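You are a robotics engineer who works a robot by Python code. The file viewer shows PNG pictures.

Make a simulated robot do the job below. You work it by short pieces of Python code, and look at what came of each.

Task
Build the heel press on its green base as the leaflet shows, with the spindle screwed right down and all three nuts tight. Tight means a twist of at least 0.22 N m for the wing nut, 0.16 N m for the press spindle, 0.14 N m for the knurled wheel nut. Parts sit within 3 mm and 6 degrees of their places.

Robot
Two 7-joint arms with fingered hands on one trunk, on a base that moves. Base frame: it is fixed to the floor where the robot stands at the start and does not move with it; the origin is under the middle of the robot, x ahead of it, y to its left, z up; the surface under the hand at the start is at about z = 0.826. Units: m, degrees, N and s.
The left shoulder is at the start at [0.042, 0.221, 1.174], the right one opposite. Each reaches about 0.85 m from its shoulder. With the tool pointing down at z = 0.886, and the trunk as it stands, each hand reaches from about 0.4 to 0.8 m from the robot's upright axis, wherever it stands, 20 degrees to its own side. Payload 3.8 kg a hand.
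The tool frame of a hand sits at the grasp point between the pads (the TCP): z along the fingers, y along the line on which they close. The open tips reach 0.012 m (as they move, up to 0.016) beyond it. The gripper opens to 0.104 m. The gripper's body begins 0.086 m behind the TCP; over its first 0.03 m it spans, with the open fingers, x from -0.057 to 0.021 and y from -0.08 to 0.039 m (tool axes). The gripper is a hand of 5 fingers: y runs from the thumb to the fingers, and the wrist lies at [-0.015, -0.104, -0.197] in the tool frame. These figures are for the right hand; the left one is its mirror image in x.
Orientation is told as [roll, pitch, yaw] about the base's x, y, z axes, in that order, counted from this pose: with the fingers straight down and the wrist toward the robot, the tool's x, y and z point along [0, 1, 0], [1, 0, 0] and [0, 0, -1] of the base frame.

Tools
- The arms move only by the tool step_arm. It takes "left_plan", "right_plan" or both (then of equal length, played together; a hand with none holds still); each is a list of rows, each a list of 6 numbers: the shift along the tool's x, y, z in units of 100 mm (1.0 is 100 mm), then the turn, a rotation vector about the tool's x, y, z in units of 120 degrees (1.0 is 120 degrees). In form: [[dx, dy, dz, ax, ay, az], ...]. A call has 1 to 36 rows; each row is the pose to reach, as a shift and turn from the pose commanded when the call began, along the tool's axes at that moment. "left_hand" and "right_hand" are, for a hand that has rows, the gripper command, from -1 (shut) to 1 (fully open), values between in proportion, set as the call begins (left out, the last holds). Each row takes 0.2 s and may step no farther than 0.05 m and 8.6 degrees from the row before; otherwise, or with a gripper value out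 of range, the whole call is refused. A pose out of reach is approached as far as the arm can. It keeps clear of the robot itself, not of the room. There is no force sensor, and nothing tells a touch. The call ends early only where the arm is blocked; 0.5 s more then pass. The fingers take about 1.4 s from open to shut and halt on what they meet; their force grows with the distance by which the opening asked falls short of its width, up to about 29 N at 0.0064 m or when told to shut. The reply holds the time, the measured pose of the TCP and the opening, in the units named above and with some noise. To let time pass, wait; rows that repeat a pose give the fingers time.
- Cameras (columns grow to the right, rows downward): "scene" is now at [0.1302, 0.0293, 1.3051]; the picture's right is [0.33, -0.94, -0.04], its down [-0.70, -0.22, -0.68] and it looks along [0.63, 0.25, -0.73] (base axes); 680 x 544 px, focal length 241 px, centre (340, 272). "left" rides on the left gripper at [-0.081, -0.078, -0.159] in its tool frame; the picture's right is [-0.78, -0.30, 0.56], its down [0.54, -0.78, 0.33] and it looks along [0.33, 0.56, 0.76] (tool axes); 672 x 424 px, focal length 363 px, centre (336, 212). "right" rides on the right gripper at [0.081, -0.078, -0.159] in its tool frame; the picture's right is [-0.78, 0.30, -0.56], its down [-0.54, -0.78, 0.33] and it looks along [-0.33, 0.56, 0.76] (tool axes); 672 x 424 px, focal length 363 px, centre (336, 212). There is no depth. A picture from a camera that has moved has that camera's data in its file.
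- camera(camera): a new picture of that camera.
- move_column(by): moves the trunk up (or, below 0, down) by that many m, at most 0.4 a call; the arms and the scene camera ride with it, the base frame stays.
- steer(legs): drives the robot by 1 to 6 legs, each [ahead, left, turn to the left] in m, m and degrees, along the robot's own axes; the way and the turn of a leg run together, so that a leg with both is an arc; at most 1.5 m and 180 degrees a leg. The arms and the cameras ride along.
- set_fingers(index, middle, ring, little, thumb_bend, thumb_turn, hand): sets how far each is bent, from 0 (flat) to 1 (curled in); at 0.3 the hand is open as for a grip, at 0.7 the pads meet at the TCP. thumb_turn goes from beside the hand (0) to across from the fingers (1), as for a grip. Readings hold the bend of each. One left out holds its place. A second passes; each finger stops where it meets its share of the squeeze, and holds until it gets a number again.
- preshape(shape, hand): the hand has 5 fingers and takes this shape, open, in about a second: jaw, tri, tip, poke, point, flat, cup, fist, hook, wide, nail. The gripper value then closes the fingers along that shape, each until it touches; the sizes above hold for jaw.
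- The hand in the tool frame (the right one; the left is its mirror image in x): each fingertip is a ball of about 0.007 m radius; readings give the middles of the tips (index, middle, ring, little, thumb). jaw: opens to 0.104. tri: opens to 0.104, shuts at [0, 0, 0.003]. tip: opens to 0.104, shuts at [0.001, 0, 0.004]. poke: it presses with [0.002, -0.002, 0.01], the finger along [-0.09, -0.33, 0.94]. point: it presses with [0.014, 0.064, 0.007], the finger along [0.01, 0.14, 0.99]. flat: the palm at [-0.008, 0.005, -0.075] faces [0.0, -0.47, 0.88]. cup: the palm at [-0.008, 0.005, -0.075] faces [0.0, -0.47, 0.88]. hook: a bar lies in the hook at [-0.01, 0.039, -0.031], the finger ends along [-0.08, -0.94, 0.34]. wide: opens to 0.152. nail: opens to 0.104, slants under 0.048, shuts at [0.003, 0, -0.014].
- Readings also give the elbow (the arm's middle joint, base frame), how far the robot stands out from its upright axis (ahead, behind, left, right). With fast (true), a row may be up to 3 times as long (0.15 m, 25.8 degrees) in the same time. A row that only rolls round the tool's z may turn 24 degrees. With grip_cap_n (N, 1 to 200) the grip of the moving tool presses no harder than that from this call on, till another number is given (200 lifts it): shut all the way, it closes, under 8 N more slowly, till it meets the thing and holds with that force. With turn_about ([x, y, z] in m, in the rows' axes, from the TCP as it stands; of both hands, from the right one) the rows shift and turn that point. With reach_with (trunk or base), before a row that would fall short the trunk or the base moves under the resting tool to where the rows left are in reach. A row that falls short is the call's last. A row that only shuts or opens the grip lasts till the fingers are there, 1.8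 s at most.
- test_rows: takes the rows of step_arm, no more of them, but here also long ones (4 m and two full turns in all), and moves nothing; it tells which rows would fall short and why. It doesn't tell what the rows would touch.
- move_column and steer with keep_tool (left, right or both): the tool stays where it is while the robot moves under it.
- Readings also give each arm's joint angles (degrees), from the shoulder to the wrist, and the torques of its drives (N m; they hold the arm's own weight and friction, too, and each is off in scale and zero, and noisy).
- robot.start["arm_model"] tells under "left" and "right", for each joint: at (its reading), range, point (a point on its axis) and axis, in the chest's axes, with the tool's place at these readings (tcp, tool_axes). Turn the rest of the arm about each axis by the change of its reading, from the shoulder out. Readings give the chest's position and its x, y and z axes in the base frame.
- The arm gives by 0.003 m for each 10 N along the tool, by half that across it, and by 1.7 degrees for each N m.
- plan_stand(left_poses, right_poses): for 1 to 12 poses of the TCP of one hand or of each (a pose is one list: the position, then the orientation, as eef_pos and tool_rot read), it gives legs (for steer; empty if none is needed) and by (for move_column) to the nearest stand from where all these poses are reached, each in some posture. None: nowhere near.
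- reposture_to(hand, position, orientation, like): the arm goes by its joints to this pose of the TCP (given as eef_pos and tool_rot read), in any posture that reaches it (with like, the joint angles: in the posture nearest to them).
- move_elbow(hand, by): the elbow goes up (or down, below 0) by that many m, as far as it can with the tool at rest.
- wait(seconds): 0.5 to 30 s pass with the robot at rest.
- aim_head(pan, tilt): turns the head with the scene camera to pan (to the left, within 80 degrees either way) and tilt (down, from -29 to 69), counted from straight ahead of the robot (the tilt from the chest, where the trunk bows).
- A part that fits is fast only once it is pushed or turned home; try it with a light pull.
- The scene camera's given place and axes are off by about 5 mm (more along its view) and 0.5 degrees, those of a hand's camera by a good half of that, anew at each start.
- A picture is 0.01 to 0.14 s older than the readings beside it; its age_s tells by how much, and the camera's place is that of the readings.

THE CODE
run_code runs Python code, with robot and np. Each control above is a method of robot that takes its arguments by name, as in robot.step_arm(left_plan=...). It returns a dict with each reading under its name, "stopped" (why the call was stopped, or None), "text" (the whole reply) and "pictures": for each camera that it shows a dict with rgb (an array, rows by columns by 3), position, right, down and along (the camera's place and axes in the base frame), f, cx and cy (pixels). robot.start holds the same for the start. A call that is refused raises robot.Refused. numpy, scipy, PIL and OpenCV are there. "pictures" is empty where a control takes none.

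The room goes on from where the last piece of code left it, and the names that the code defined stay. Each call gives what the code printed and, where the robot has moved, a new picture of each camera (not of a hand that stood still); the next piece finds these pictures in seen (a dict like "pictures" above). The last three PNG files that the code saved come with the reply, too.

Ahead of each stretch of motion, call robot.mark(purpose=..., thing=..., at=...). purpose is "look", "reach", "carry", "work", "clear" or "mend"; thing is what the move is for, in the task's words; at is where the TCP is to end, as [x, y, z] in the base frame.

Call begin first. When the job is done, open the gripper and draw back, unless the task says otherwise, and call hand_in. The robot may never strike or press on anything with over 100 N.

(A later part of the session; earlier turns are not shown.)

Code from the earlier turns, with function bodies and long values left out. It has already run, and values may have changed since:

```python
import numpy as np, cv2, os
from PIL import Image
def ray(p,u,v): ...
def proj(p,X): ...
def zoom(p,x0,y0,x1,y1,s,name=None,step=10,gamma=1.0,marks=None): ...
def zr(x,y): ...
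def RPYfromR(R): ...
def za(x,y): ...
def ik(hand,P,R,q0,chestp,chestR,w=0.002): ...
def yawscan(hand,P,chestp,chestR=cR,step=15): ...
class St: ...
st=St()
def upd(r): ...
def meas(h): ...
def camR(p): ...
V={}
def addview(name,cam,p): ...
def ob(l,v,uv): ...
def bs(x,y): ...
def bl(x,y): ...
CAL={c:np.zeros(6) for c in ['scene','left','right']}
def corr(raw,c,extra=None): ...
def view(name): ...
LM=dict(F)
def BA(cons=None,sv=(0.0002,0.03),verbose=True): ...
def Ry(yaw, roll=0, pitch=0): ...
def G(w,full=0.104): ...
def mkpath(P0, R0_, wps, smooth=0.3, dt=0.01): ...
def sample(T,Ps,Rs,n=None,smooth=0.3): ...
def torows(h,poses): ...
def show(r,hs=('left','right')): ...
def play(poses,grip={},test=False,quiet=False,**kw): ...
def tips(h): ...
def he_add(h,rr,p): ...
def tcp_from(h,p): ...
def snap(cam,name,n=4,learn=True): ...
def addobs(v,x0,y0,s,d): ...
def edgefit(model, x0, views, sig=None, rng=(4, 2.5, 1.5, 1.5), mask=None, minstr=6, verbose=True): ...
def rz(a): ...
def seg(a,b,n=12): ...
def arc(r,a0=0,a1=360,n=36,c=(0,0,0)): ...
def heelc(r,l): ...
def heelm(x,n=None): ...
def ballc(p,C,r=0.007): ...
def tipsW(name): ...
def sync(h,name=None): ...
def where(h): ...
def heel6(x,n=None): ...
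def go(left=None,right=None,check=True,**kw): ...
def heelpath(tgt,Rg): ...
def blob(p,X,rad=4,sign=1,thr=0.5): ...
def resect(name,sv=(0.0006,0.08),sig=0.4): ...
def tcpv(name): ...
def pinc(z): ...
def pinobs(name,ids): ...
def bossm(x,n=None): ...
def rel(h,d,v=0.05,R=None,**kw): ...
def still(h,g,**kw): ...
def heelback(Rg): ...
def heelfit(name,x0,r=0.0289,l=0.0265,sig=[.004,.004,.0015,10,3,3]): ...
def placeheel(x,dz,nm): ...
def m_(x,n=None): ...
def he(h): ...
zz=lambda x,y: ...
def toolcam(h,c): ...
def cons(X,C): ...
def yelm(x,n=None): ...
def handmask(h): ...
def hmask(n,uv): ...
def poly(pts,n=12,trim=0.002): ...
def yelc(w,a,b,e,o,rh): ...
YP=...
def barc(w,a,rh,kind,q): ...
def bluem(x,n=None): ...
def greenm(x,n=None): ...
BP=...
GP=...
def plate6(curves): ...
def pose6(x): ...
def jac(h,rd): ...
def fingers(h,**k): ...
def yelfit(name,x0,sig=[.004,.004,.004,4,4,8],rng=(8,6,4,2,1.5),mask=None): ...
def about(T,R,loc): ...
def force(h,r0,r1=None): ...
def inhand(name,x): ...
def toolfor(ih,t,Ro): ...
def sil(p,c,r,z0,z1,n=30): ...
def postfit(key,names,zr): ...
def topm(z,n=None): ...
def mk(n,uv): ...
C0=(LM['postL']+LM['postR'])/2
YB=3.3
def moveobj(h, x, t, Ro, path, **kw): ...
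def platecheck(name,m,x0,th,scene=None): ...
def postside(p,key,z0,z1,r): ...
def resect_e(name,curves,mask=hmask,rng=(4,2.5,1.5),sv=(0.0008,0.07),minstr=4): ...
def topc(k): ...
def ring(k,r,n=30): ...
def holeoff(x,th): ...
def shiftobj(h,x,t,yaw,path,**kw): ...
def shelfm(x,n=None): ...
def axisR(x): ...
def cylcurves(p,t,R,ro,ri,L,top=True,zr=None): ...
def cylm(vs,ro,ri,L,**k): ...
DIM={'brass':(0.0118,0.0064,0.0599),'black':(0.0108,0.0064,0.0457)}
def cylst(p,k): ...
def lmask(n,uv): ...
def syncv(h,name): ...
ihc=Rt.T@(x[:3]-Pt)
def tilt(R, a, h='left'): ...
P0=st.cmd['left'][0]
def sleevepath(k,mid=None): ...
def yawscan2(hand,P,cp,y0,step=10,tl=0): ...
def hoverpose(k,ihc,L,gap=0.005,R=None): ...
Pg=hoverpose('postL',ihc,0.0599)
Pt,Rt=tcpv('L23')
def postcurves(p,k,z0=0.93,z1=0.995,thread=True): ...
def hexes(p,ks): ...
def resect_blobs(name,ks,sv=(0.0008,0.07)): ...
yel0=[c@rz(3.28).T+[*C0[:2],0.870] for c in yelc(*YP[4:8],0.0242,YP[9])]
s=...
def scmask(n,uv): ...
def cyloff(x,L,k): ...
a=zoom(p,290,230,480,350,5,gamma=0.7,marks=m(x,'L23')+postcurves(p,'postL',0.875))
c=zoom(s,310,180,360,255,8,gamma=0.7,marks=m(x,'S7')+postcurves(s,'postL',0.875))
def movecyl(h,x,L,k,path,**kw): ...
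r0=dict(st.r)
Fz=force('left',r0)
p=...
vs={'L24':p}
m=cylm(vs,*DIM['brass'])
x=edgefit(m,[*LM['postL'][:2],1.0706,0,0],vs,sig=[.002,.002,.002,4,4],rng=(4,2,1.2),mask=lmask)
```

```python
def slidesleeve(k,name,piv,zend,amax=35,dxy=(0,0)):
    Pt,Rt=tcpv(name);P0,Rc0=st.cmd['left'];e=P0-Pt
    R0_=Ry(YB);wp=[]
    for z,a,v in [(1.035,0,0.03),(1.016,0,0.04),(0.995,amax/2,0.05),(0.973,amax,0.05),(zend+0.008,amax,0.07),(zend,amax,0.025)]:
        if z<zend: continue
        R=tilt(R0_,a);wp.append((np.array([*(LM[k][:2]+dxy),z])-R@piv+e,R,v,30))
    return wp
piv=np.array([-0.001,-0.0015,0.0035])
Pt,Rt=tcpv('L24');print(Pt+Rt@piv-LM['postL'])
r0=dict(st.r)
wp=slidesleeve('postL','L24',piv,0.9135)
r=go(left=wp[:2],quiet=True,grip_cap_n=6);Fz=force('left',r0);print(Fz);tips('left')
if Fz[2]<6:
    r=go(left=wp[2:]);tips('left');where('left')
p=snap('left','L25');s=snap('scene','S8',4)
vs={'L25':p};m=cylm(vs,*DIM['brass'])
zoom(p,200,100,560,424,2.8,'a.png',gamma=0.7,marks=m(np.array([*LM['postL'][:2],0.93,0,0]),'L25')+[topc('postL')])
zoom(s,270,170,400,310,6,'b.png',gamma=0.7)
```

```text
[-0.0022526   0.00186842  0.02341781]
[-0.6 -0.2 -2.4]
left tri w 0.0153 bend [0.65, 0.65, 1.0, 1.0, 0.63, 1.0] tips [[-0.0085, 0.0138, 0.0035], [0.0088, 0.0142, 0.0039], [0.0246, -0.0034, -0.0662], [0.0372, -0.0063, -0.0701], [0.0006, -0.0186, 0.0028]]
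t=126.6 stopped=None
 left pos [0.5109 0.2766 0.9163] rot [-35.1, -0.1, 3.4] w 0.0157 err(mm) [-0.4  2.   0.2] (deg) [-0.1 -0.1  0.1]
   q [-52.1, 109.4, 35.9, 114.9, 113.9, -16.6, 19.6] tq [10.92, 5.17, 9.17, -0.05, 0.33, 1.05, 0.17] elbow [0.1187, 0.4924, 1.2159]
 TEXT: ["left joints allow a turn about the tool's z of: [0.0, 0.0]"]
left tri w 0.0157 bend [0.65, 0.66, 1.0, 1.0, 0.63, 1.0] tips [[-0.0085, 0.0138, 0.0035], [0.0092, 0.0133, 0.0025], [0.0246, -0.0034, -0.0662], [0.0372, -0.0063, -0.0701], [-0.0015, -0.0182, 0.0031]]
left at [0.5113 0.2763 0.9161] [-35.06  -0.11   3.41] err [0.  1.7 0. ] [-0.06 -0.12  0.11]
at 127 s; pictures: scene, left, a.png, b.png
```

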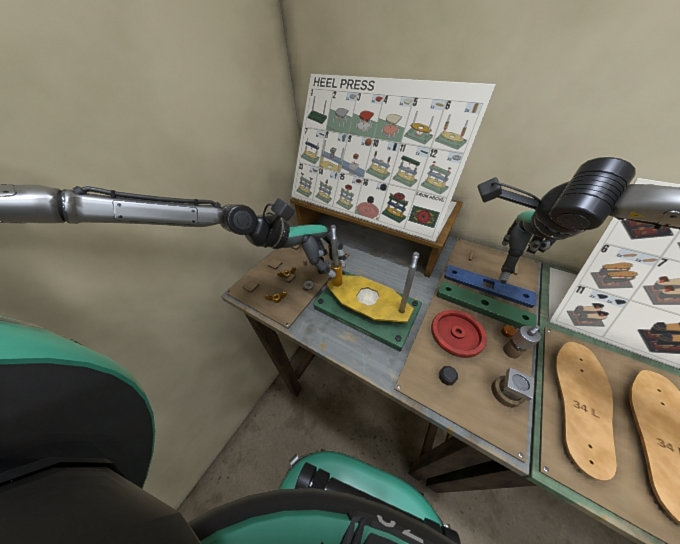

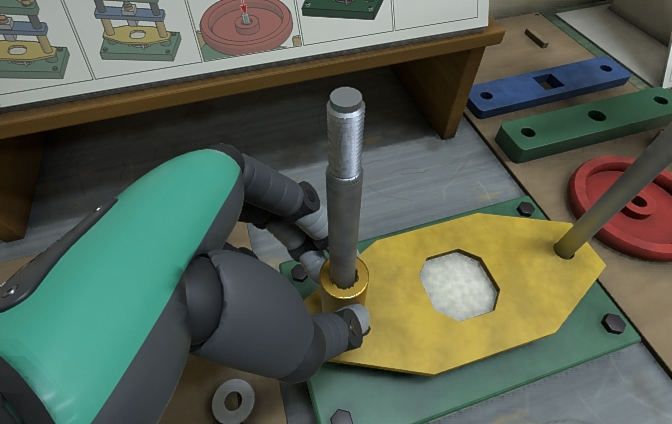

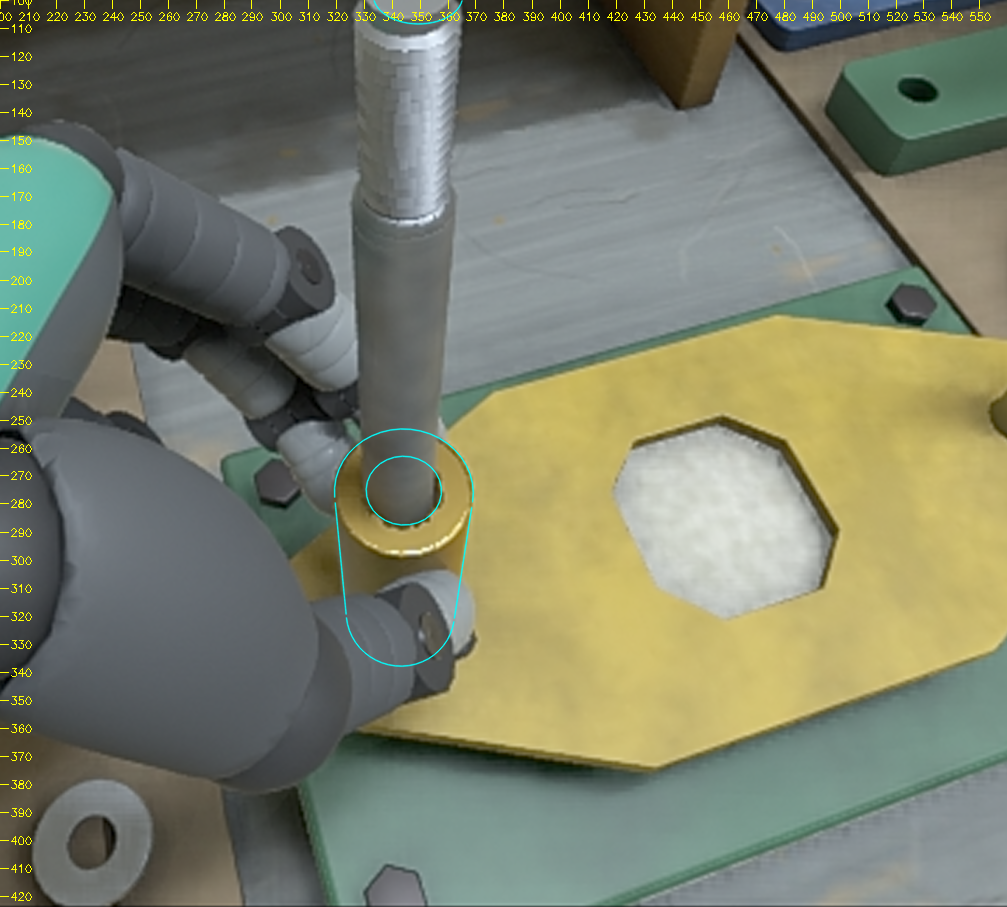

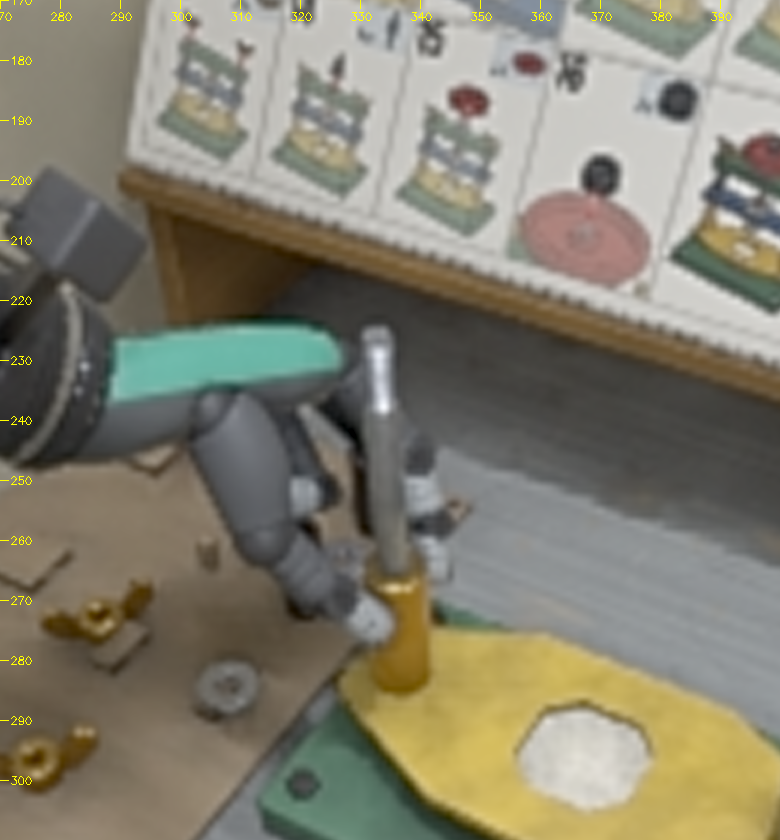

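```python
cam=toolcam('left',CAL['left'])
for nm,uv in [('pip .42',(297,168)),('pip .54',(300,178)),('dip .54',(329,206)),('pip .64',(307,195)),('knuckle top',(225,146))]:
    o,d=ray(cam,*uv);xx=-0.0165 if nm[0]!='k' else -0.008;print(nm,np.round(o+d*(xx-o[0])/d[0],4))
robot.mark(purpose='clear',thing='brass sleeve',at=[0.515,0.34,0.935])
still('left',G(0.042),quiet=True)
sync('left');P0,Rc0=st.cmd['left'];b1=LM['brass1']
robot.mark(purpose='reach',thing='brass sleeve',at=[b1[0],b1[1],0.866])
r=go(left=[(P0+[-0.002,0.035,0.01],None,0.08),([0.512,0.36,0.935],tilt(Ry(YB),20),0.15),([0.535,0.45,0.905],Ry(YB),0.15),([0.565,0.46,0.868],None,0.12),([0.602,0.455,0.866],None,0.08)]);tips('left')
p=snap('left','L26');p=resect_e('L26',sum([cylst(p,k) for k in ['brass1','black1','black2']],[]),mask=lmask);syncv('left','L26')
zoom(p,100,0,672,424,2.2,'a.png',gamma=0.7,marks=sum([cylst(p,k) for k in ['brass1','black1','black2']],[])+shelfm([0.658,0.939,0.927]))
```

```text
pip .42 [-0.0165  0.0503 -0.0326]
pip .54 [-0.0165  0.0432 -0.033 ]
dip .54 [-0.0165  0.0346 -0.0122]
pip .64 [-0.0165  0.0326 -0.0318]
knuckle top [-0.008   0.0466 -0.0721]
sync left [0.4 1.2 0.1] [-0.08 -0.1   0.13]
t=131.5 stopped=None
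 left pos [0.6015 0.4545 0.8647] rot [0.0, 0.1, 3.2] w 0.0420 err(mm) [-0.5 -0.5 -1.3] (deg) [-0.   0.1 -0.1]
   q [-60.8, 130.0, 35.2, 83.1, 99.5, -20.7, 18.0] tq [15.26, 3.75, 6.22, -3.26, 0.02, 0.74, 0.12] elbow [0.2135, 0.4583, 1.2313]
 TEXT: ["left joints allow a turn about the tool's z of: [0.0, 0.0]"]
left tri w 0.042 bend [0.54, 0.54, 0.95, 0.96, 0.53, 1.0] tips [[-0.0095, 0.028, 0.0039], [0.0089, 0.028, 0.0041], [0.0257, -0.0074, -0.0557], [0.037, -0.0079, -0.0622], [-0.0003, -0.0293, 0.0035]]
resect L26 [0.04 0.07 0.2 ] [ 0.07 -0.07 -0.12]
syncv left [-0.6 -0.8 -2. ] [0.6014 0.4542 0.864 ] [-0.13  0.05  3.13]
at 132 s; pictures: scene, left, a.png
```

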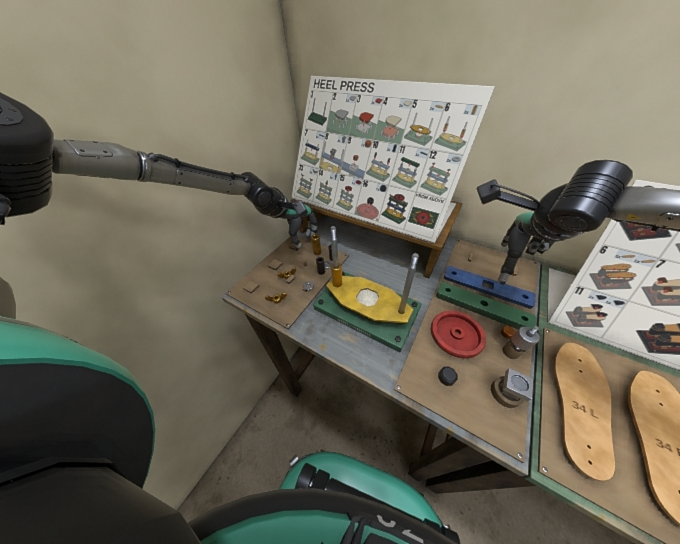

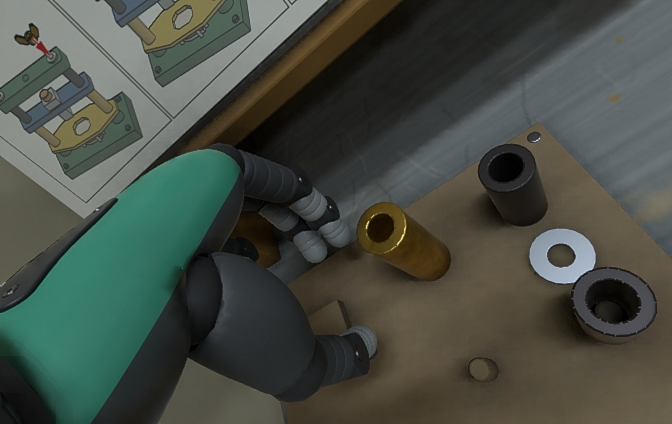

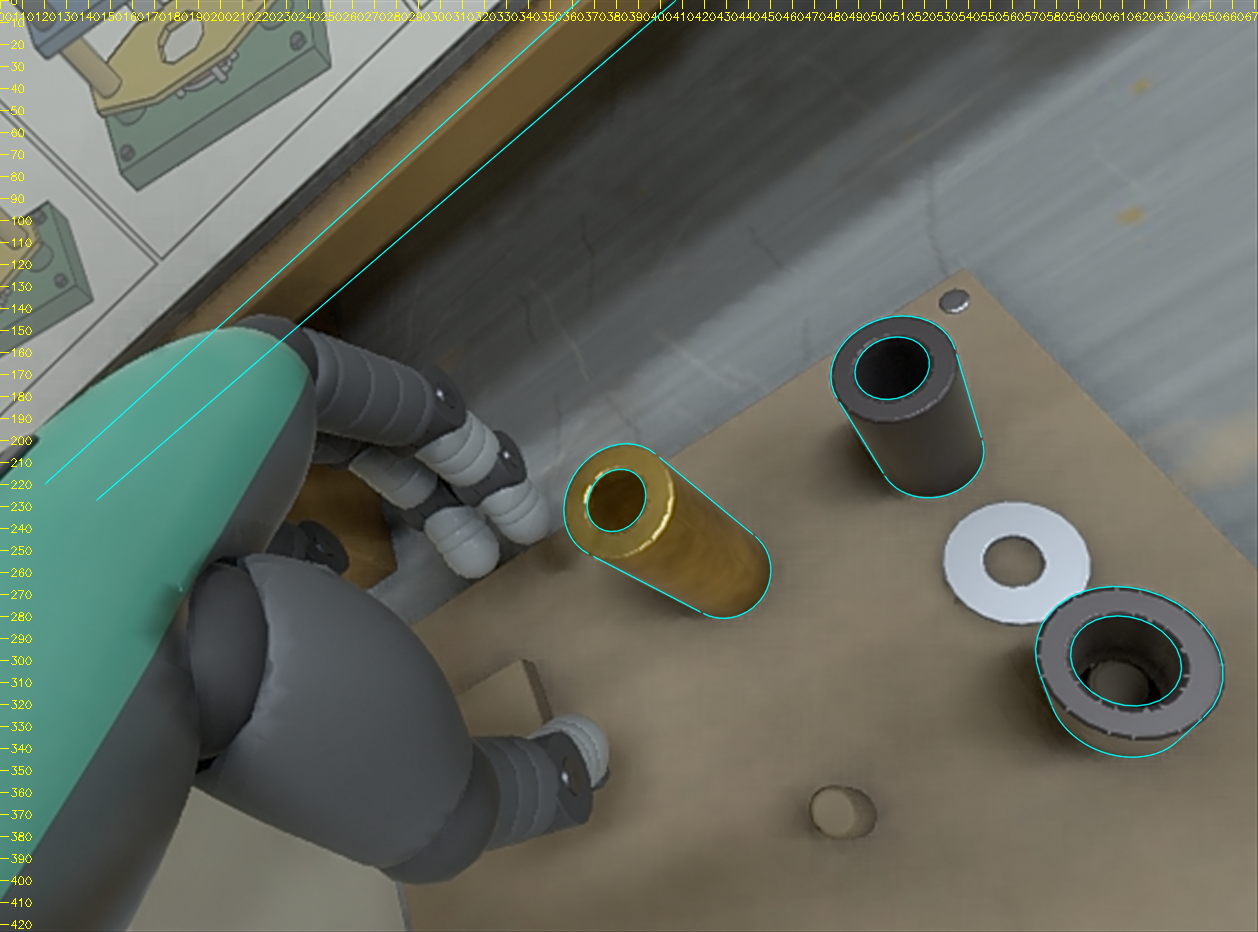

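```python
r0=dict(st.r)
gp=np.array([b1[0],b1[1]+0.0005,0.865])
r=go(left=[(gp,Ry(YB),0.04)],quiet=True);print(force('left',r0));where('left')
still('left',-1,grip_cap_n=10,quiet=True);tips('left')
p=snap('left','L27');p=resect_e('L27',sum([cylst(p,k) for k in ['black1','black2']],[]),mask=lmask)
vs={'L27':p};m=cylm(vs,*DIM['brass'])
x=edgefit(m,[*b1,0,0],vs,sig=[.003,.003,.0006,4,4],rng=(5,3,1.5),mask=lmask)
Pt,Rt=tcpv('L27');ihc=Rt.T@(x[:3]-Pt);print(ihc);syncv('left','L27')
assert np.linalg.norm(ihc-[0,-0.001,-0.022])<0.005 and 0.011<st.r['left_width']<0.02
P0=st.cmd['left'][0];Pg=hoverpose('postR',ihc,0.0599)
robot.mark(purpose='carry',thing='brass sleeve',at=[Pg[0],Pg[1],0.908])
r=go(left=[(P0+[0,0,0.02],None,0.04),(P0+[-0.03,0,0.04],None,0.08),([0.55,0.41,0.97],None,0.15),([0.52,0.36,1.075],Ry(YB),0.2),([0.513,0.29,1.10],None,0.2),([0.516,0.16,1.10],None,0.2),(Pg+[0,0,0.016],None,0.12),(Pg,None,0.04)]);tips('left')
def hovercheck(h,nl,ns,k,kind,ihc,zlo=0.875):
    ro,ri,L=DIM[kind];o='postR' if k=='postL' else 'postL'
    p=snap(h,nl);s=snap('scene',ns,6)
    p=resect_e(nl,postcurves(p,k,zlo,0.995,False)*2+st.extra(p),mask=lmask)
    s=resect_e(ns,postcurves(s,k,zlo+0.005,0.995,False)+postcurves(s,o,max(zlo,0.935),0.995,False)+yel0[:8],mask=lmask,rng=(2,1.5,1))
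    Pt,Rt=tcpv(nl);st.Ptrue[h]=Pt;vs={nl:p};m=cylm(vs,ro,ri,L)
    x=edgefit(m,[*(Pt+Rt@ihc),0,0],vs,sig=[.003,.003,.001,4,4],rng=(5,3,1.5),mask=lmask);cyloff(x,L,k)
    vs={nl:p,ns:s};m=cylm(vs,ro,ri,L)
    x=edgefit(m,x,vs,sig=[.003,.003,.002,4,4],rng=(3,2,1.2),mask=lmask);cyloff(x,L,k)
    u=proj(s,x[:3]-[0,0,0.04]).astype(int)
    a=zoom(p,290,230,480,350,5,gamma=0.7,marks=m(x,nl)+postcurves(p,k,zlo))
    c=zoom(s,u[0]-25,u[1]-35,u[0]+25,u[1]+40,8,gamma=0.7,marks=m(x,ns)+postcurves(s,k,zlo))
    Image.fromarray(np.hstack([a,c])).save('a.png');return x
st.extra=lambda p:yel0[:8]
x=hovercheck('left','L28','S9','postR','brass',ihc)
```

```text
[ 1.  -0.3 -0.6]
left at [0.6066 0.4141 0.866 ] [-0.07  0.06  3.08] err [ 1.2 -0.9  1. ] [-0.07  0.05 -0.22]
left tri w 0.0162 bend [0.65, 0.65, 0.99, 1.0, 0.62, 1.0] tips [[-0.0094, 0.0134, 0.0033], [0.0096, 0.0132, 0.0043], [0.0256, -0.0075, -0.0604], [0.0353, -0.0072, -0.0656], [-0.0004, -0.0186, 0.0034]]
resect L27 [1.01 0.59 1.05] [ 0.12 -0.06  0.04]
fit [ 0.6042  0.414   0.8868  0.3398 -0.2601] n {'L27': 65} med 0.13
[-0.00097731 -0.00182265 -0.02119629]
syncv left [0.6 0.  0.6] [0.606  0.415  0.8656] [ 0.02 -0.05  3.04]
t=139.8 stopped=None
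 left pos [0.5213 0.1159 1.0747] rot [0.0, 0.1, 3.5] w 0.0158 err(mm) [1.7 1.  0.1] (deg) [-0.   0.1  0.2]
   q [-42.4, 145.1, 67.6, 121.1, 83.4, -64.5, 77.5] tq [13.37, 0.05, 7.51, -4.7, -0.64, 0.14, 0.14] elbow [0.2383, 0.393, 1.3327]
 TEXT: ["left joints allow a turn about the tool's z of: [100.0, -10.0]"]
left tri w 0.0158 bend [0.65, 0.65, 1.0, 1.0, 0.62, 1.0] tips [[-0.0094, 0.0134, 0.0033], [0.0098, 0.0146, 0.0042], [0.025, -0.0047, -0.0669], [0.0366, -0.0051, -0.0694], [-0.0001, -0.0162, 0.003]]
resect L28 [-0.76 -0.26 -1.53] [ 0.12 -0.05 -0.17]
resect S9 [ 0.45 -0.52  0.97] [ 0.   -0.02  0.  ]
fit [ 0.52    0.1147  1.0974 -0.074   0.9885] n {'L28': 72} med 0.14
bottom-post [1.2 0.8 6.6] tilt [-0.1  1. ]
fit [ 0.5205  0.1154  1.0963 -0.6065  1.189 ] n {'L28': 71, 'S9': 112} med 0.24
bottom-post [1.5 1.  5.5] tilt [-0.6  1.2]
Traceback (most recent call last):
  File "code70", line 28, in <module>
    x=hovercheck('left','L28','S9','postR','brass',ihc)
  File "code70", line 25, in hovercheck
    c=zoom(s,u[0]-25,u[1]-35,u[0]+25,u[1]+40,8,gamma=0.7,marks=m(x,ns)+postcurves(s,k,zlo))
  File "code2", line 32, in zoom
    im=cv2.remap(rgb,mx,my,cv2.INTER_CUBIC)
cv2.error: OpenCV(4.12.0) /io/opencv/modules/imgproc/src/imgwarp.cpp:1821: error: (-215:Assertion failed) ((map1.type() == CV_32FC2 || map1.type() == CV_16SC2) && map2.empty()) || (map1.type() == CV_32FC1 && map2.type() == CV_32FC1) in function 'remap'
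at 140 s; pictures: scene, left
```

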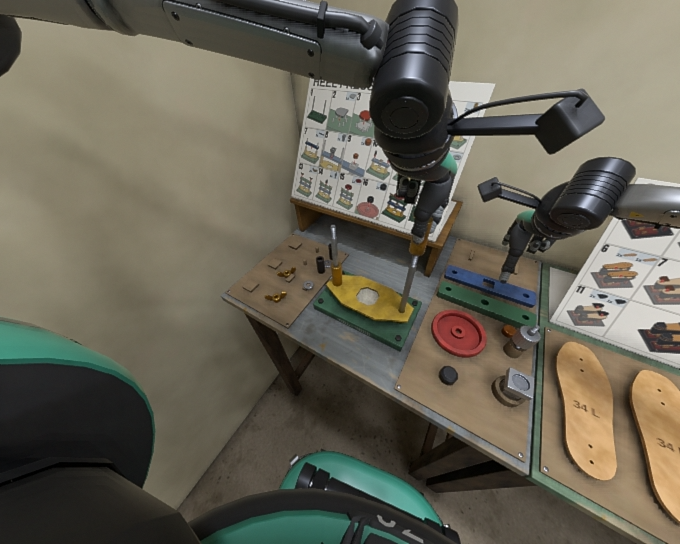

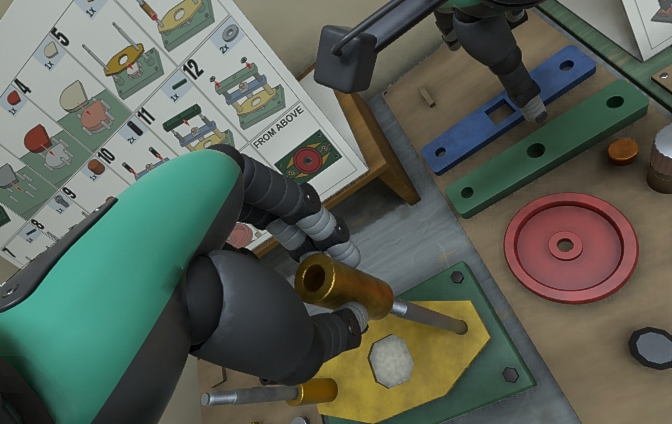

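```python
_zoom=zoom
def zoom(p,x0,y0,x1,y1,*a,**k): return _zoom(p,int(x0),int(y0),int(x1),int(y1),*a,**k)
x=hovercheck('left','L28','S9','postR','brass',ihc)
```

```text
resect L28 [-0.75 -0.27 -1.47] [ 0.12 -0.05 -0.18]
resect S9 [ 0.44 -0.52  1.  ] [-0.   -0.02  0.  ]
fit [ 0.5201  0.1147  1.0973 -0.0986  0.987 ] n {'L28': 72} med 0.13
bottom-post [1.3 0.8 6.5] tilt [-0.1  1. ]
fit [ 0.5206  0.1154  1.0963 -0.6001  1.1897] n {'L28': 71, 'S9': 112} med 0.24
bottom-post [1.5 1.  5.5] tilt [-0.6  1.2]
at 140 s; pictures: a.png
```

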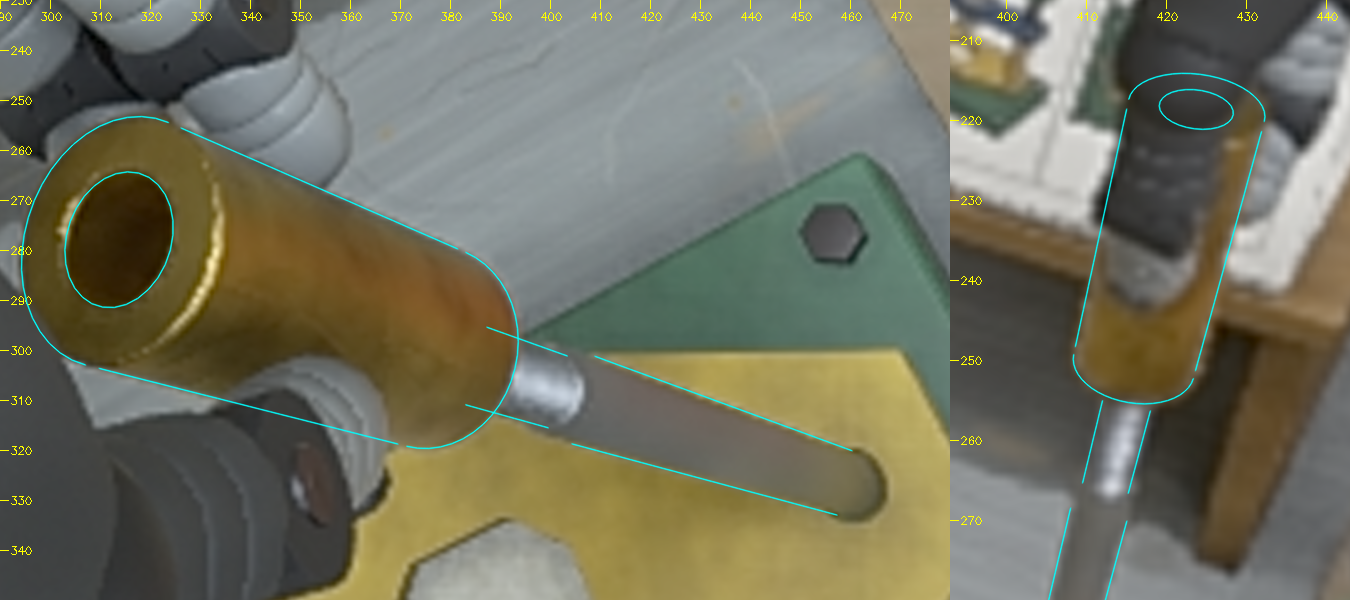

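```python
r0=dict(st.r)
r=movecyl('left',x,0.0599,'postR',[(0.003,0.01),(-0.02,0.025)],quiet=True);Fz=force('left',r0);print(Fz);tips('left')
p=snap('left','L29');p=resect_e('L29',postcurves(p,'postR',0.875,0.985,False)*2+yel0[:8],mask=lmask)
vs={'L29':p};m=cylm(vs,*DIM['brass'])
x=edgefit(m,[*LM['postR'][:2],1.0706,0,0],vs,sig=[.002,.002,.002,4,4],rng=(4,2,1.2),mask=lmask);b=cyloff(x,0.0599,'postR')
assert Fz[2]<5 and b[2]<1.017
Pt,Rt=tcpv('L29');print(Pt+Rt@piv-LM['postR'])
wp=slidesleeve('postR','L29',piv,0.9052)
r=go(left=wp[:2],quiet=True,grip_cap_n=6);Fz=force('left',r0);print(Fz);tips('left')
if Fz[2]<6:
    r=go(left=wp[2:]);tips('left');where('left')
p=snap('left','L30')
vs={'L30':p};m=cylm(vs,*DIM['brass'])
zoom(p,200,60,560,424,2.6,'a.png',gamma=0.7,marks=m(np.array([*LM['postR'][:2],0.93,0,0]),'L30')+[topc('postR')])
```

```text
[-1.3  0.4  1.6]
left tri w 0.0158 bend [0.65, 0.65, 1.0, 1.0, 0.62, 1.0] tips [[-0.0094, 0.0134, 0.0033], [0.0098, 0.0146, 0.0042], [0.025, -0.0047, -0.0669], [0.0366, -0.0051, -0.0694], [-0.0001, -0.0162, 0.003]]
resect L29 [-0.94 -0.58 -0.38] [ 0.18 -0.04 -0.1 ]
fit [0.5175 0.1132 1.071  0.524  0.0208] n {'L29': 71} med 0.17
bottom-post [ -0.3  -0.1 -19.8] tilt [0.5 0. ]
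[-0.00040566 -0.0014415   0.01649919]
[ 0.6 -0.6  0.8]
left tri w 0.0148 bend [0.65, 0.65, 1.0, 1.0, 0.63, 1.0] tips [[-0.0084, 0.0138, 0.0045], [0.008, 0.0149, 0.0039], [0.025, -0.0047, -0.0669], [0.0366, -0.0051, -0.0694], [-0.0005, -0.0177, 0.0034]]
t=146.4 stopped=None
 left pos [0.5188 0.1163 0.9089] rot [-35.3, -0.2, 3.2] w 0.0150 err(mm) [ 1.2 -0.5  3.2] (deg) [-0.3 -0.2 -0.1]
   q [-62.3, 131.9, 45.4, 123.6, 30.5, -20.1, 118.5] tq [10.7, 1.18, 5.32, -0.49, -0.15, -0.32, -0.01] elbow [0.2277, 0.4517, 1.2324]
 TEXT: ["left joints allow a turn about the tool's z of: [20.0, -70.0]"]
left tri w 0.015 bend [0.65, 0.65, 1.0, 1.0, 0.63, 1.0] tips [[-0.0087, 0.0127, 0.0037], [0.0086, 0.0141, 0.0043], [0.025, -0.0047, -0.0669], [0.0366, -0.0051, -0.0694], [-0.0005, -0.0177, 0.0034]]
left at [0.5185 0.1161 0.9075] [-35.24  -0.08   3.26] err [ 0.9 -0.6  1.8] [-0.23 -0.09 -0.04]
at 146 s; pictures: scene, left, a.png
```

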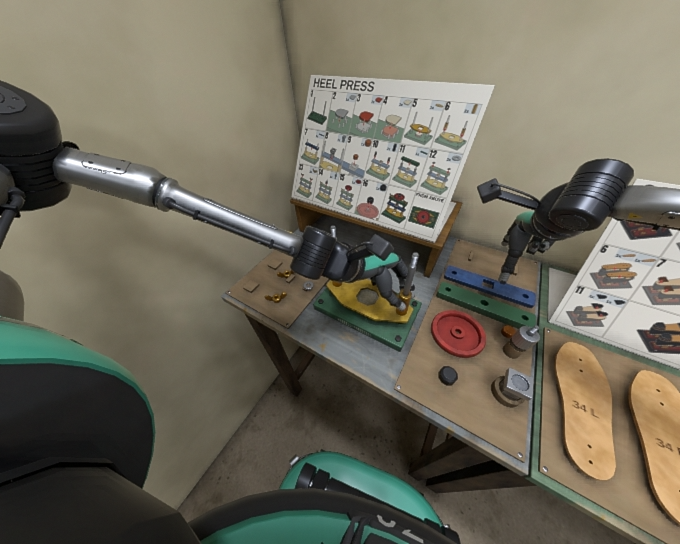

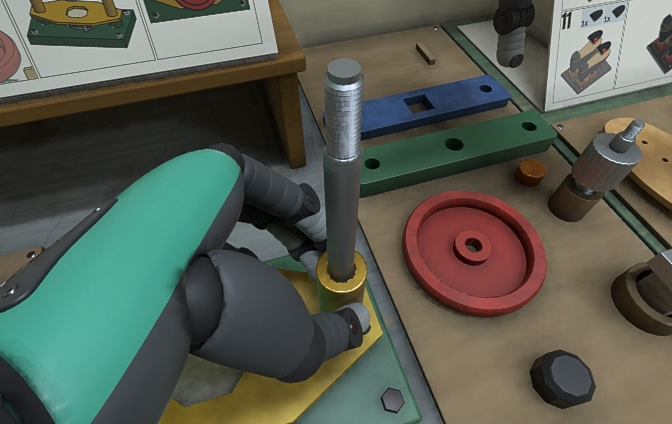

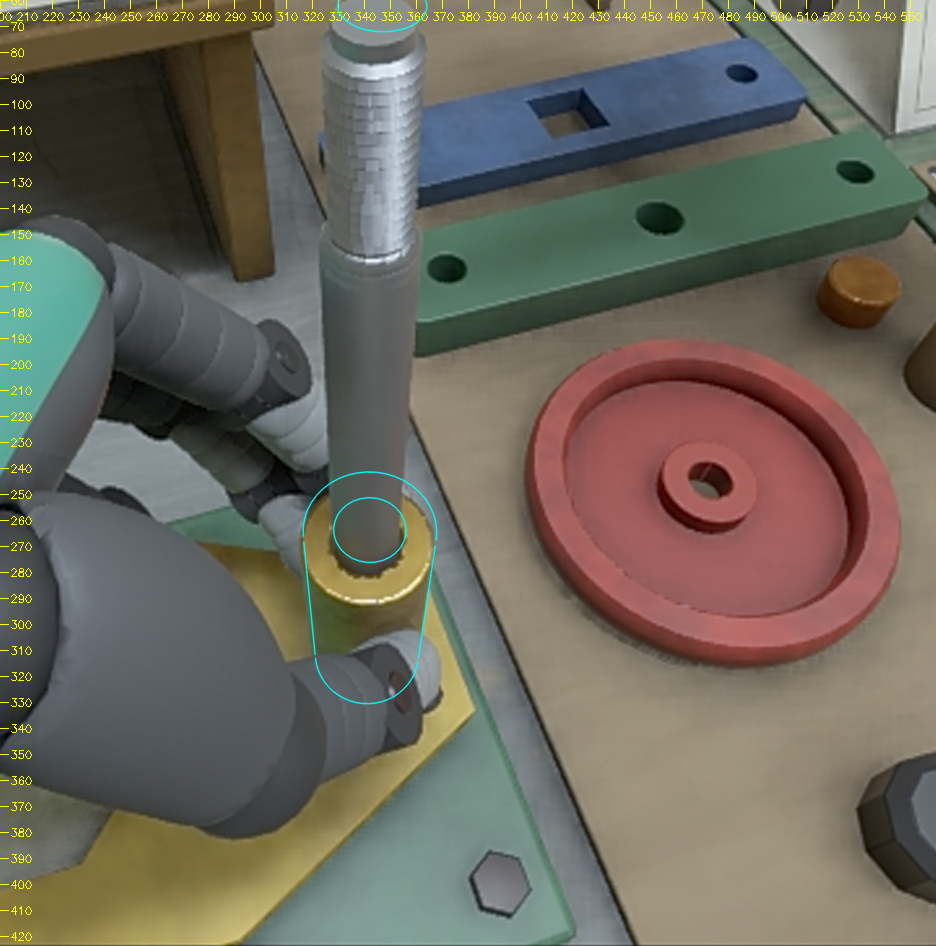

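```python
p=snap('right','R15');sync('right','R15')
blue6=plate6(barc(0.022,0.1,0.0066,'blue',0.0127))
xb=edgefit(blue6,[*BP[:4],0,0],{'R15':p},sig=[.003,.003,.0007,2,.2,.2],mask=hmask,rng=(5,3,1.5))
robot.mark(purpose='clear',thing='brass sleeve',at=[0.455,0.43,0.96])
still('left',G(0.044),quiet=True);sync('left');P0,Rc0=st.cmd['left']
wl=[(P0+[0,0.003,0.03],None,0.08),(P0+[0,0.003,0.13],None,0.18),([0.515,0.15,1.075],tilt(Ry(YB),25),0.18),([0.50,0.32,1.075],Ry(YB),0.22),([0.455,0.43,0.97],None,0.22)]
wr=[([xb[0]-0.003,xb[1],0.89],Ry(xb[3]),0.1),([xb[0]+0.001,xb[1],0.862],None,0.05)]
robot.mark(purpose='reach',thing='blue bar',at=[xb[0],xb[1],0.839])
r=go(left=wl,right=wr,gr=G(0.056));tips('right')
r=upd(robot.move_elbow(hand='left',by=-0.2));show(r,['left'])
p=snap('right','R16');sync('right','R16')
xb=edgefit(blue6,xb,{'R16':p},sig=[.003,.003,.0007,2,.3,.3],mask=lmask,rng=(5,3,1.5));print(np.round(tipsW('R16')[[0,1,4]],4))
gr6=plate6(barc(0.02,0.1,0.0066,'green',0.0082))
zoom(p,60,90,520,424,2.4,'a.png',gamma=0.6,marks=blue6(xb)+gr6([*GP[:4],0,0])+[ballc(p,c) for c in tipsW('R16')[[0,1,4]]])
```

```text
sync right [ 1.7 -1.8 -2.3] [ 0.    0.13 -0.01]
fit [ 0.7252 -0.0246  0.8373  4.1438 -0.0874 -0.0206] n {'R15': 172} med 0.12
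sync left [ 1.7 -0.3  1.8] [-0.13 -0.02 -0.02]
t=151.8 stopped=None
 left pos [0.4523 0.4301 0.9712] rot [0.0, 0.0, 3.5] w 0.0424 err(mm) [-2.7  0.1  1.2] (deg) [0.  0.  0.2]
   q [10.5, 108.0, -13.3, 121.8, 85.1, -38.2, 25.5] tq [7.74, 10.15, 7.97, -2.1, -0.21, 0.57, 0.06] elbow [0.0324, 0.4812, 1.2559]
 right pos [ 0.7263 -0.0221  0.863 ] rot [0.0, 0.1, 4.5] w 0.0548 err(mm) [0.1 2.5 1. ] (deg) [-0.   0.1  0.4]
   q [99.5, 38.5, -112.2, 90.9, -127.0, 57.1, -100.0] tq [23.63, -0.08, 11.23, -0.35, -0.62, 0.03, 0.23] elbow [0.4734, -0.3148, 1.1749]
 TEXT: ["left joints allow a turn about the tool's z of: [190.0, -160.0]", "right joints allow a turn about the tool's z of: [100.0, -40.0]"]
right tri w 0.0548 bend [0.49, 0.49, 0.95, 0.96, 0.5, 1.0] tips [[0.0071, 0.0337, 0.0033], [-0.0096, 0.0349, 0.0048], [-0.0248, -0.007, -0.0549], [-0.0365, -0.0083, -0.0624], [0.0, -0.0357, 0.0031]]
t=155.3 stopped=None
 left pos [0.4521 0.4305 0.9709] rot [0.0, 0.1, 3.5] w 0.0424 err(mm) [-2.9  0.5  0.9] (deg) [-0.   0.1  0.2]
   q [82.0, 92.9, -76.5, 121.9, 76.9, -53.9, 22.1] tq [8.36, 2.9, 8.72, -0.27, -0.18, 0.63, 0.1] elbow [0.0248, 0.4885, 1.1757]
 TEXT: ['left hand out of reach, approached as far as the arm can: row 1']
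sync right [ 1.6 -0.6  2.1] [-0.13  0.2   0.33]
fit [ 0.7268 -0.0265  0.8381  3.9614 -0.3504 -0.0673] n {'R16': 129} med 0.12
[[ 0.7608 -0.0156  0.8606]
 [ 0.7633 -0.0321  0.8591]
 [ 0.6921 -0.028   0.8611]]
at 155 s; pictures: scene, right, left, a.png
```

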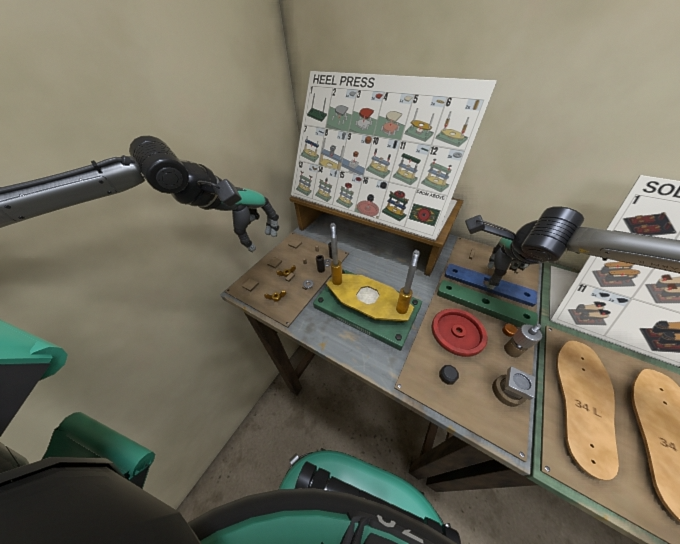

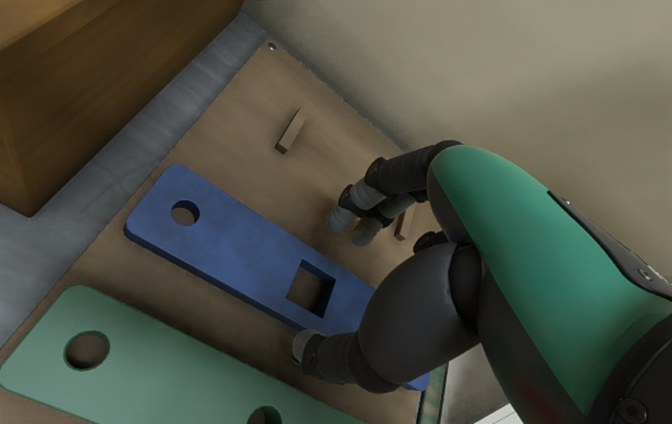

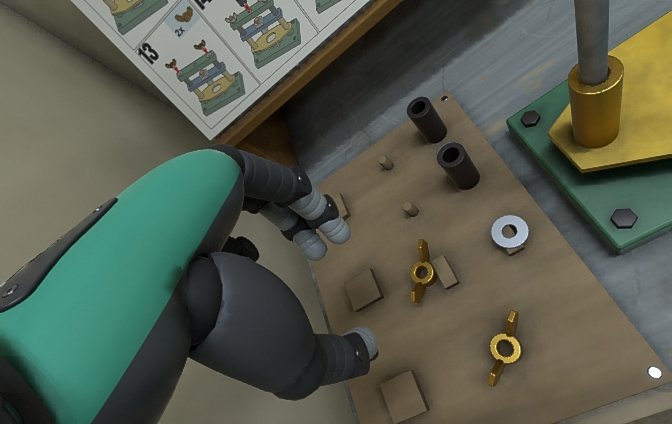

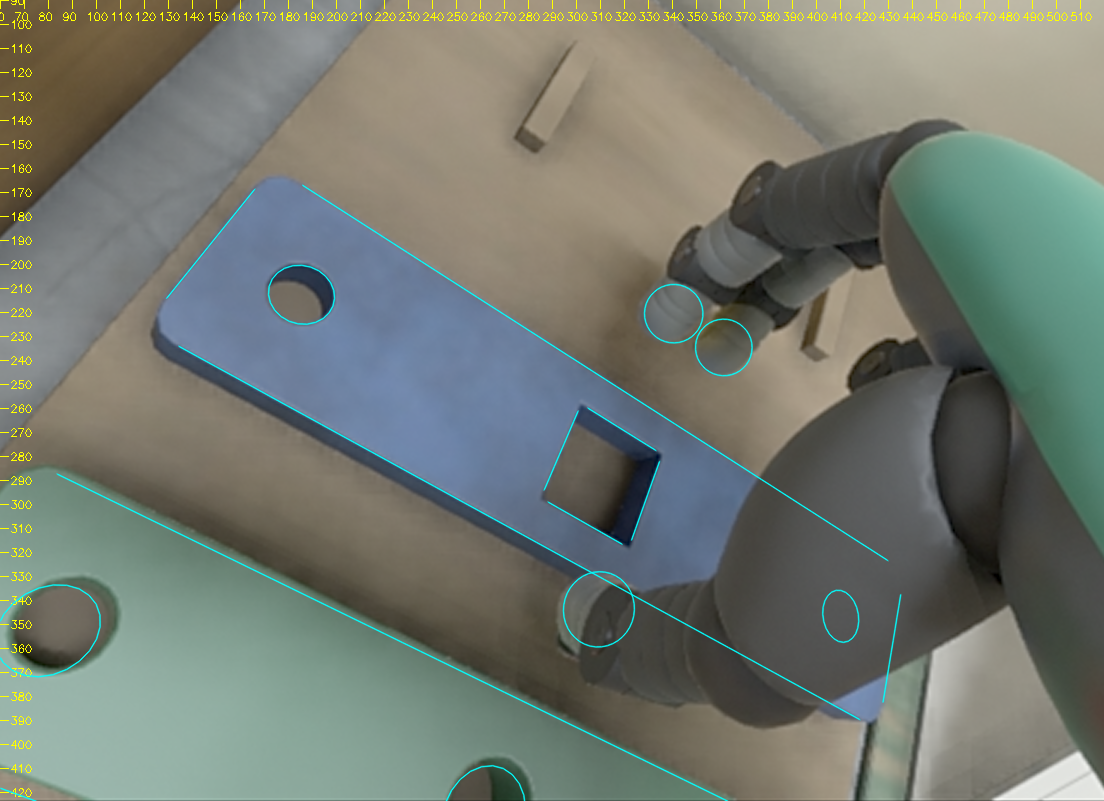

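```python
r0=dict(st.r)
gp=np.array([xb[0]+0.0005,xb[1],xb[2]+0.0003]);Rg=Ry(xb[3],0,-0.5)
r=go(right=[(gp+[0,0,0.014],Rg,0.03),(gp,None,0.03)],quiet=True);P,R=where('right');Fz=force('right',r0);print(Fz)
assert Fz[2]<5
still('right',-1,grip_cap_n=18,quiet=True);tips('right')
robot.mark(purpose='carry',thing='blue bar',at=[C0[0],C0[1],0.942])
r0=dict(st.r)
r=rel('right',[0,0,0.025],0.04,quiet=True);tips('right');print(force('right',r0))
p=snap('right','R17');Pt,Rt=tcpv('R17')
x=edgefit(blue6,[*(Pt+[-0.001,0,0]),*xb[3:]],{'R17':p},sig=[.004,.004,.002,4,2,3],mask=lmask,rng=(6,3,2,1.5))
ih=inhand('R17',x);print(ih[0]);syncv('right','R17')
zoom(p,60,90,520,424,2.4,'a.png',gamma=0.6,marks=blue6(x))
assert st.r['right_width']>0.035 and abs(x[4])<3 and abs(x[5])<5 and np.linalg.norm(ih[0])<0.005
Pg,Rg=toolfor(ih,[C0[0],C0[1],1.0307+0.005+0.012],rz(YB));print(Pg,RPYfromR(Rg))
r=go(right=[([0.72,-0.026,0.92],None,0.12),([0.67,-0.026,1.015],Rg,0.18),([0.60,0.02,1.068],Rg,0.18),(Pg+[0.005,-0.02,0.02],Rg,0.18),(Pg+[0,0,0.012],Rg,0.08),(Pg,Rg,0.04)]);tips('right')
def barcheck(nr,ns,m,ih,th,zlo):
    p=snap('right',nr);s=snap('scene',ns,6)
    p=resect_e(nr,postcurves(p,'postL',zlo,0.975,False)+st.extraR(p),mask=lmask)
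    s=resect_e(ns,postcurves(s,'postL',zlo,0.995,False)+postcurves(s,'postR',zlo,0.995,False)+yel0[:8],mask=lmask,rng=(2,1.5,1))
    Pt,Rt=tcpv(nr)
    x=edgefit(m,[*(Pt+Rt@ih[0]),YB,0,0],{nr:p},sig=[.003,.003,.002,3,2,3],mask=lmask,rng=(5,3,2,1.2));holeoff(x,th)
    x=edgefit(m,x,{nr:p,ns:s},sig=[.003,.003,.002,3,2,3],mask=lmask,rng=(2,1.2));holeoff(x,th)
    zoom(p,0,40,480,424,2.6,'a.png',gamma=0.7,marks=m(x)+[topc('postL')]+postcurves(p,'postL',zlo,0.975,False)+st.extraR(p))
    zoom(s,305,195,445,280,7,'b.png',gamma=0.7,marks=m(x)+postcurves(s,'postL',zlo,0.995,False)+postcurves(s,'postR',zlo,0.995,False));return x
st.extraR=lambda p:[ring('black1',0.0064),ring('black2',0.0064),ring('washer1',0.013)]+yel0[1:4]
x=barcheck('R18','S10',blue6,ih,0.012,0.935)
```

```text
right at [ 0.7271 -0.0245  0.8395] [-0.06 -0.98  4.04] err [-0.2  2.   1.1] [-0.03 -0.48  0.08]
[ 1.7  0.  -0.2]
right tri w 0.0376 bend [0.57, 0.57, 0.99, 1.0, 0.55, 1.0] tips [[0.0093, 0.0245, 0.0033], [-0.0087, 0.0252, 0.0029], [-0.0255, -0.0066, -0.0606], [-0.0361, -0.0069, -0.0665], [-0.0004, -0.0292, 0.0033]]
right tri w 0.0374 bend [0.56, 0.57, 1.0, 1.0, 0.55, 1.0] tips [[0.0093, 0.0245, 0.0033], [-0.0093, 0.0252, 0.0038], [-0.0249, -0.0052, -0.0647], [-0.0368, -0.0066, -0.0708], [0.0001, -0.028, 0.0028]]
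[ 1.8 -0.4 -7. ]
fit [ 0.7242 -0.0269  0.8621  3.6673 -0.6873 -0.3402] n {'R17': 112} med 0.13
[-0.00033936 -0.00270689  0.00063483]
syncv right [-0.4  0.2 -0.7] [ 0.7269 -0.0263  0.8628] [ 0.03 -1.02  4.03]
[0.51596202 0.19408724 1.04837142] [ 0.72065575 -0.68617888  3.64981297]
t=163.6 stopped=None
 right pos [0.5174 0.1976 1.0488] rot [0.9, -0.3, 3.7] w 0.0369 err(mm) [1.4 3.5 0.4] (deg) [0.2 0.4 0.1]
   q [118.4, 5.3, -97.3, 96.5, -105.8, 89.4, -77.5] tq [21.62, 1.65, 11.13, -3.22, -1.13, 0.25, 0.23] elbow [0.46, -0.151, 1.2741]
 TEXT: ["right joints allow a turn about the tool's z of: [80.0, -70.0]"]
right tri w 0.0369 bend [0.56, 0.57, 1.0, 1.0, 0.55, 1.0] tips [[0.0093, 0.0245, 0.0033], [-0.0093, 0.0252, 0.0038], [-0.0249, -0.0052, -0.0647], [-0.0368, -0.0066, -0.0708], [0.0001, -0.028, 0.0028]]
resect R18 [ 0.81 -0.7   1.51] [ 0.06 -0.1  -0.08]
resect S10 [ 0.64 -0.45  1.13] [ 0.02 -0.03  0.03]
fit [ 0.5146  0.1957  1.0485  3.1297 -0.0354  0.0986] n {'R18': 109} med 0.20
postL [1.5 2.2 5.9]
postR [1.2 2.  5.7]
fit [0.5143 0.1959 1.0494 3.4473 0.5814 1.0148] n {'R18': 108, 'S10': 186} med 0.18
postL [0.5 2.5 7.6]
postR [1.1 2.3 5.7]
at 164 s; pictures: scene, right, a.png, b.png
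```

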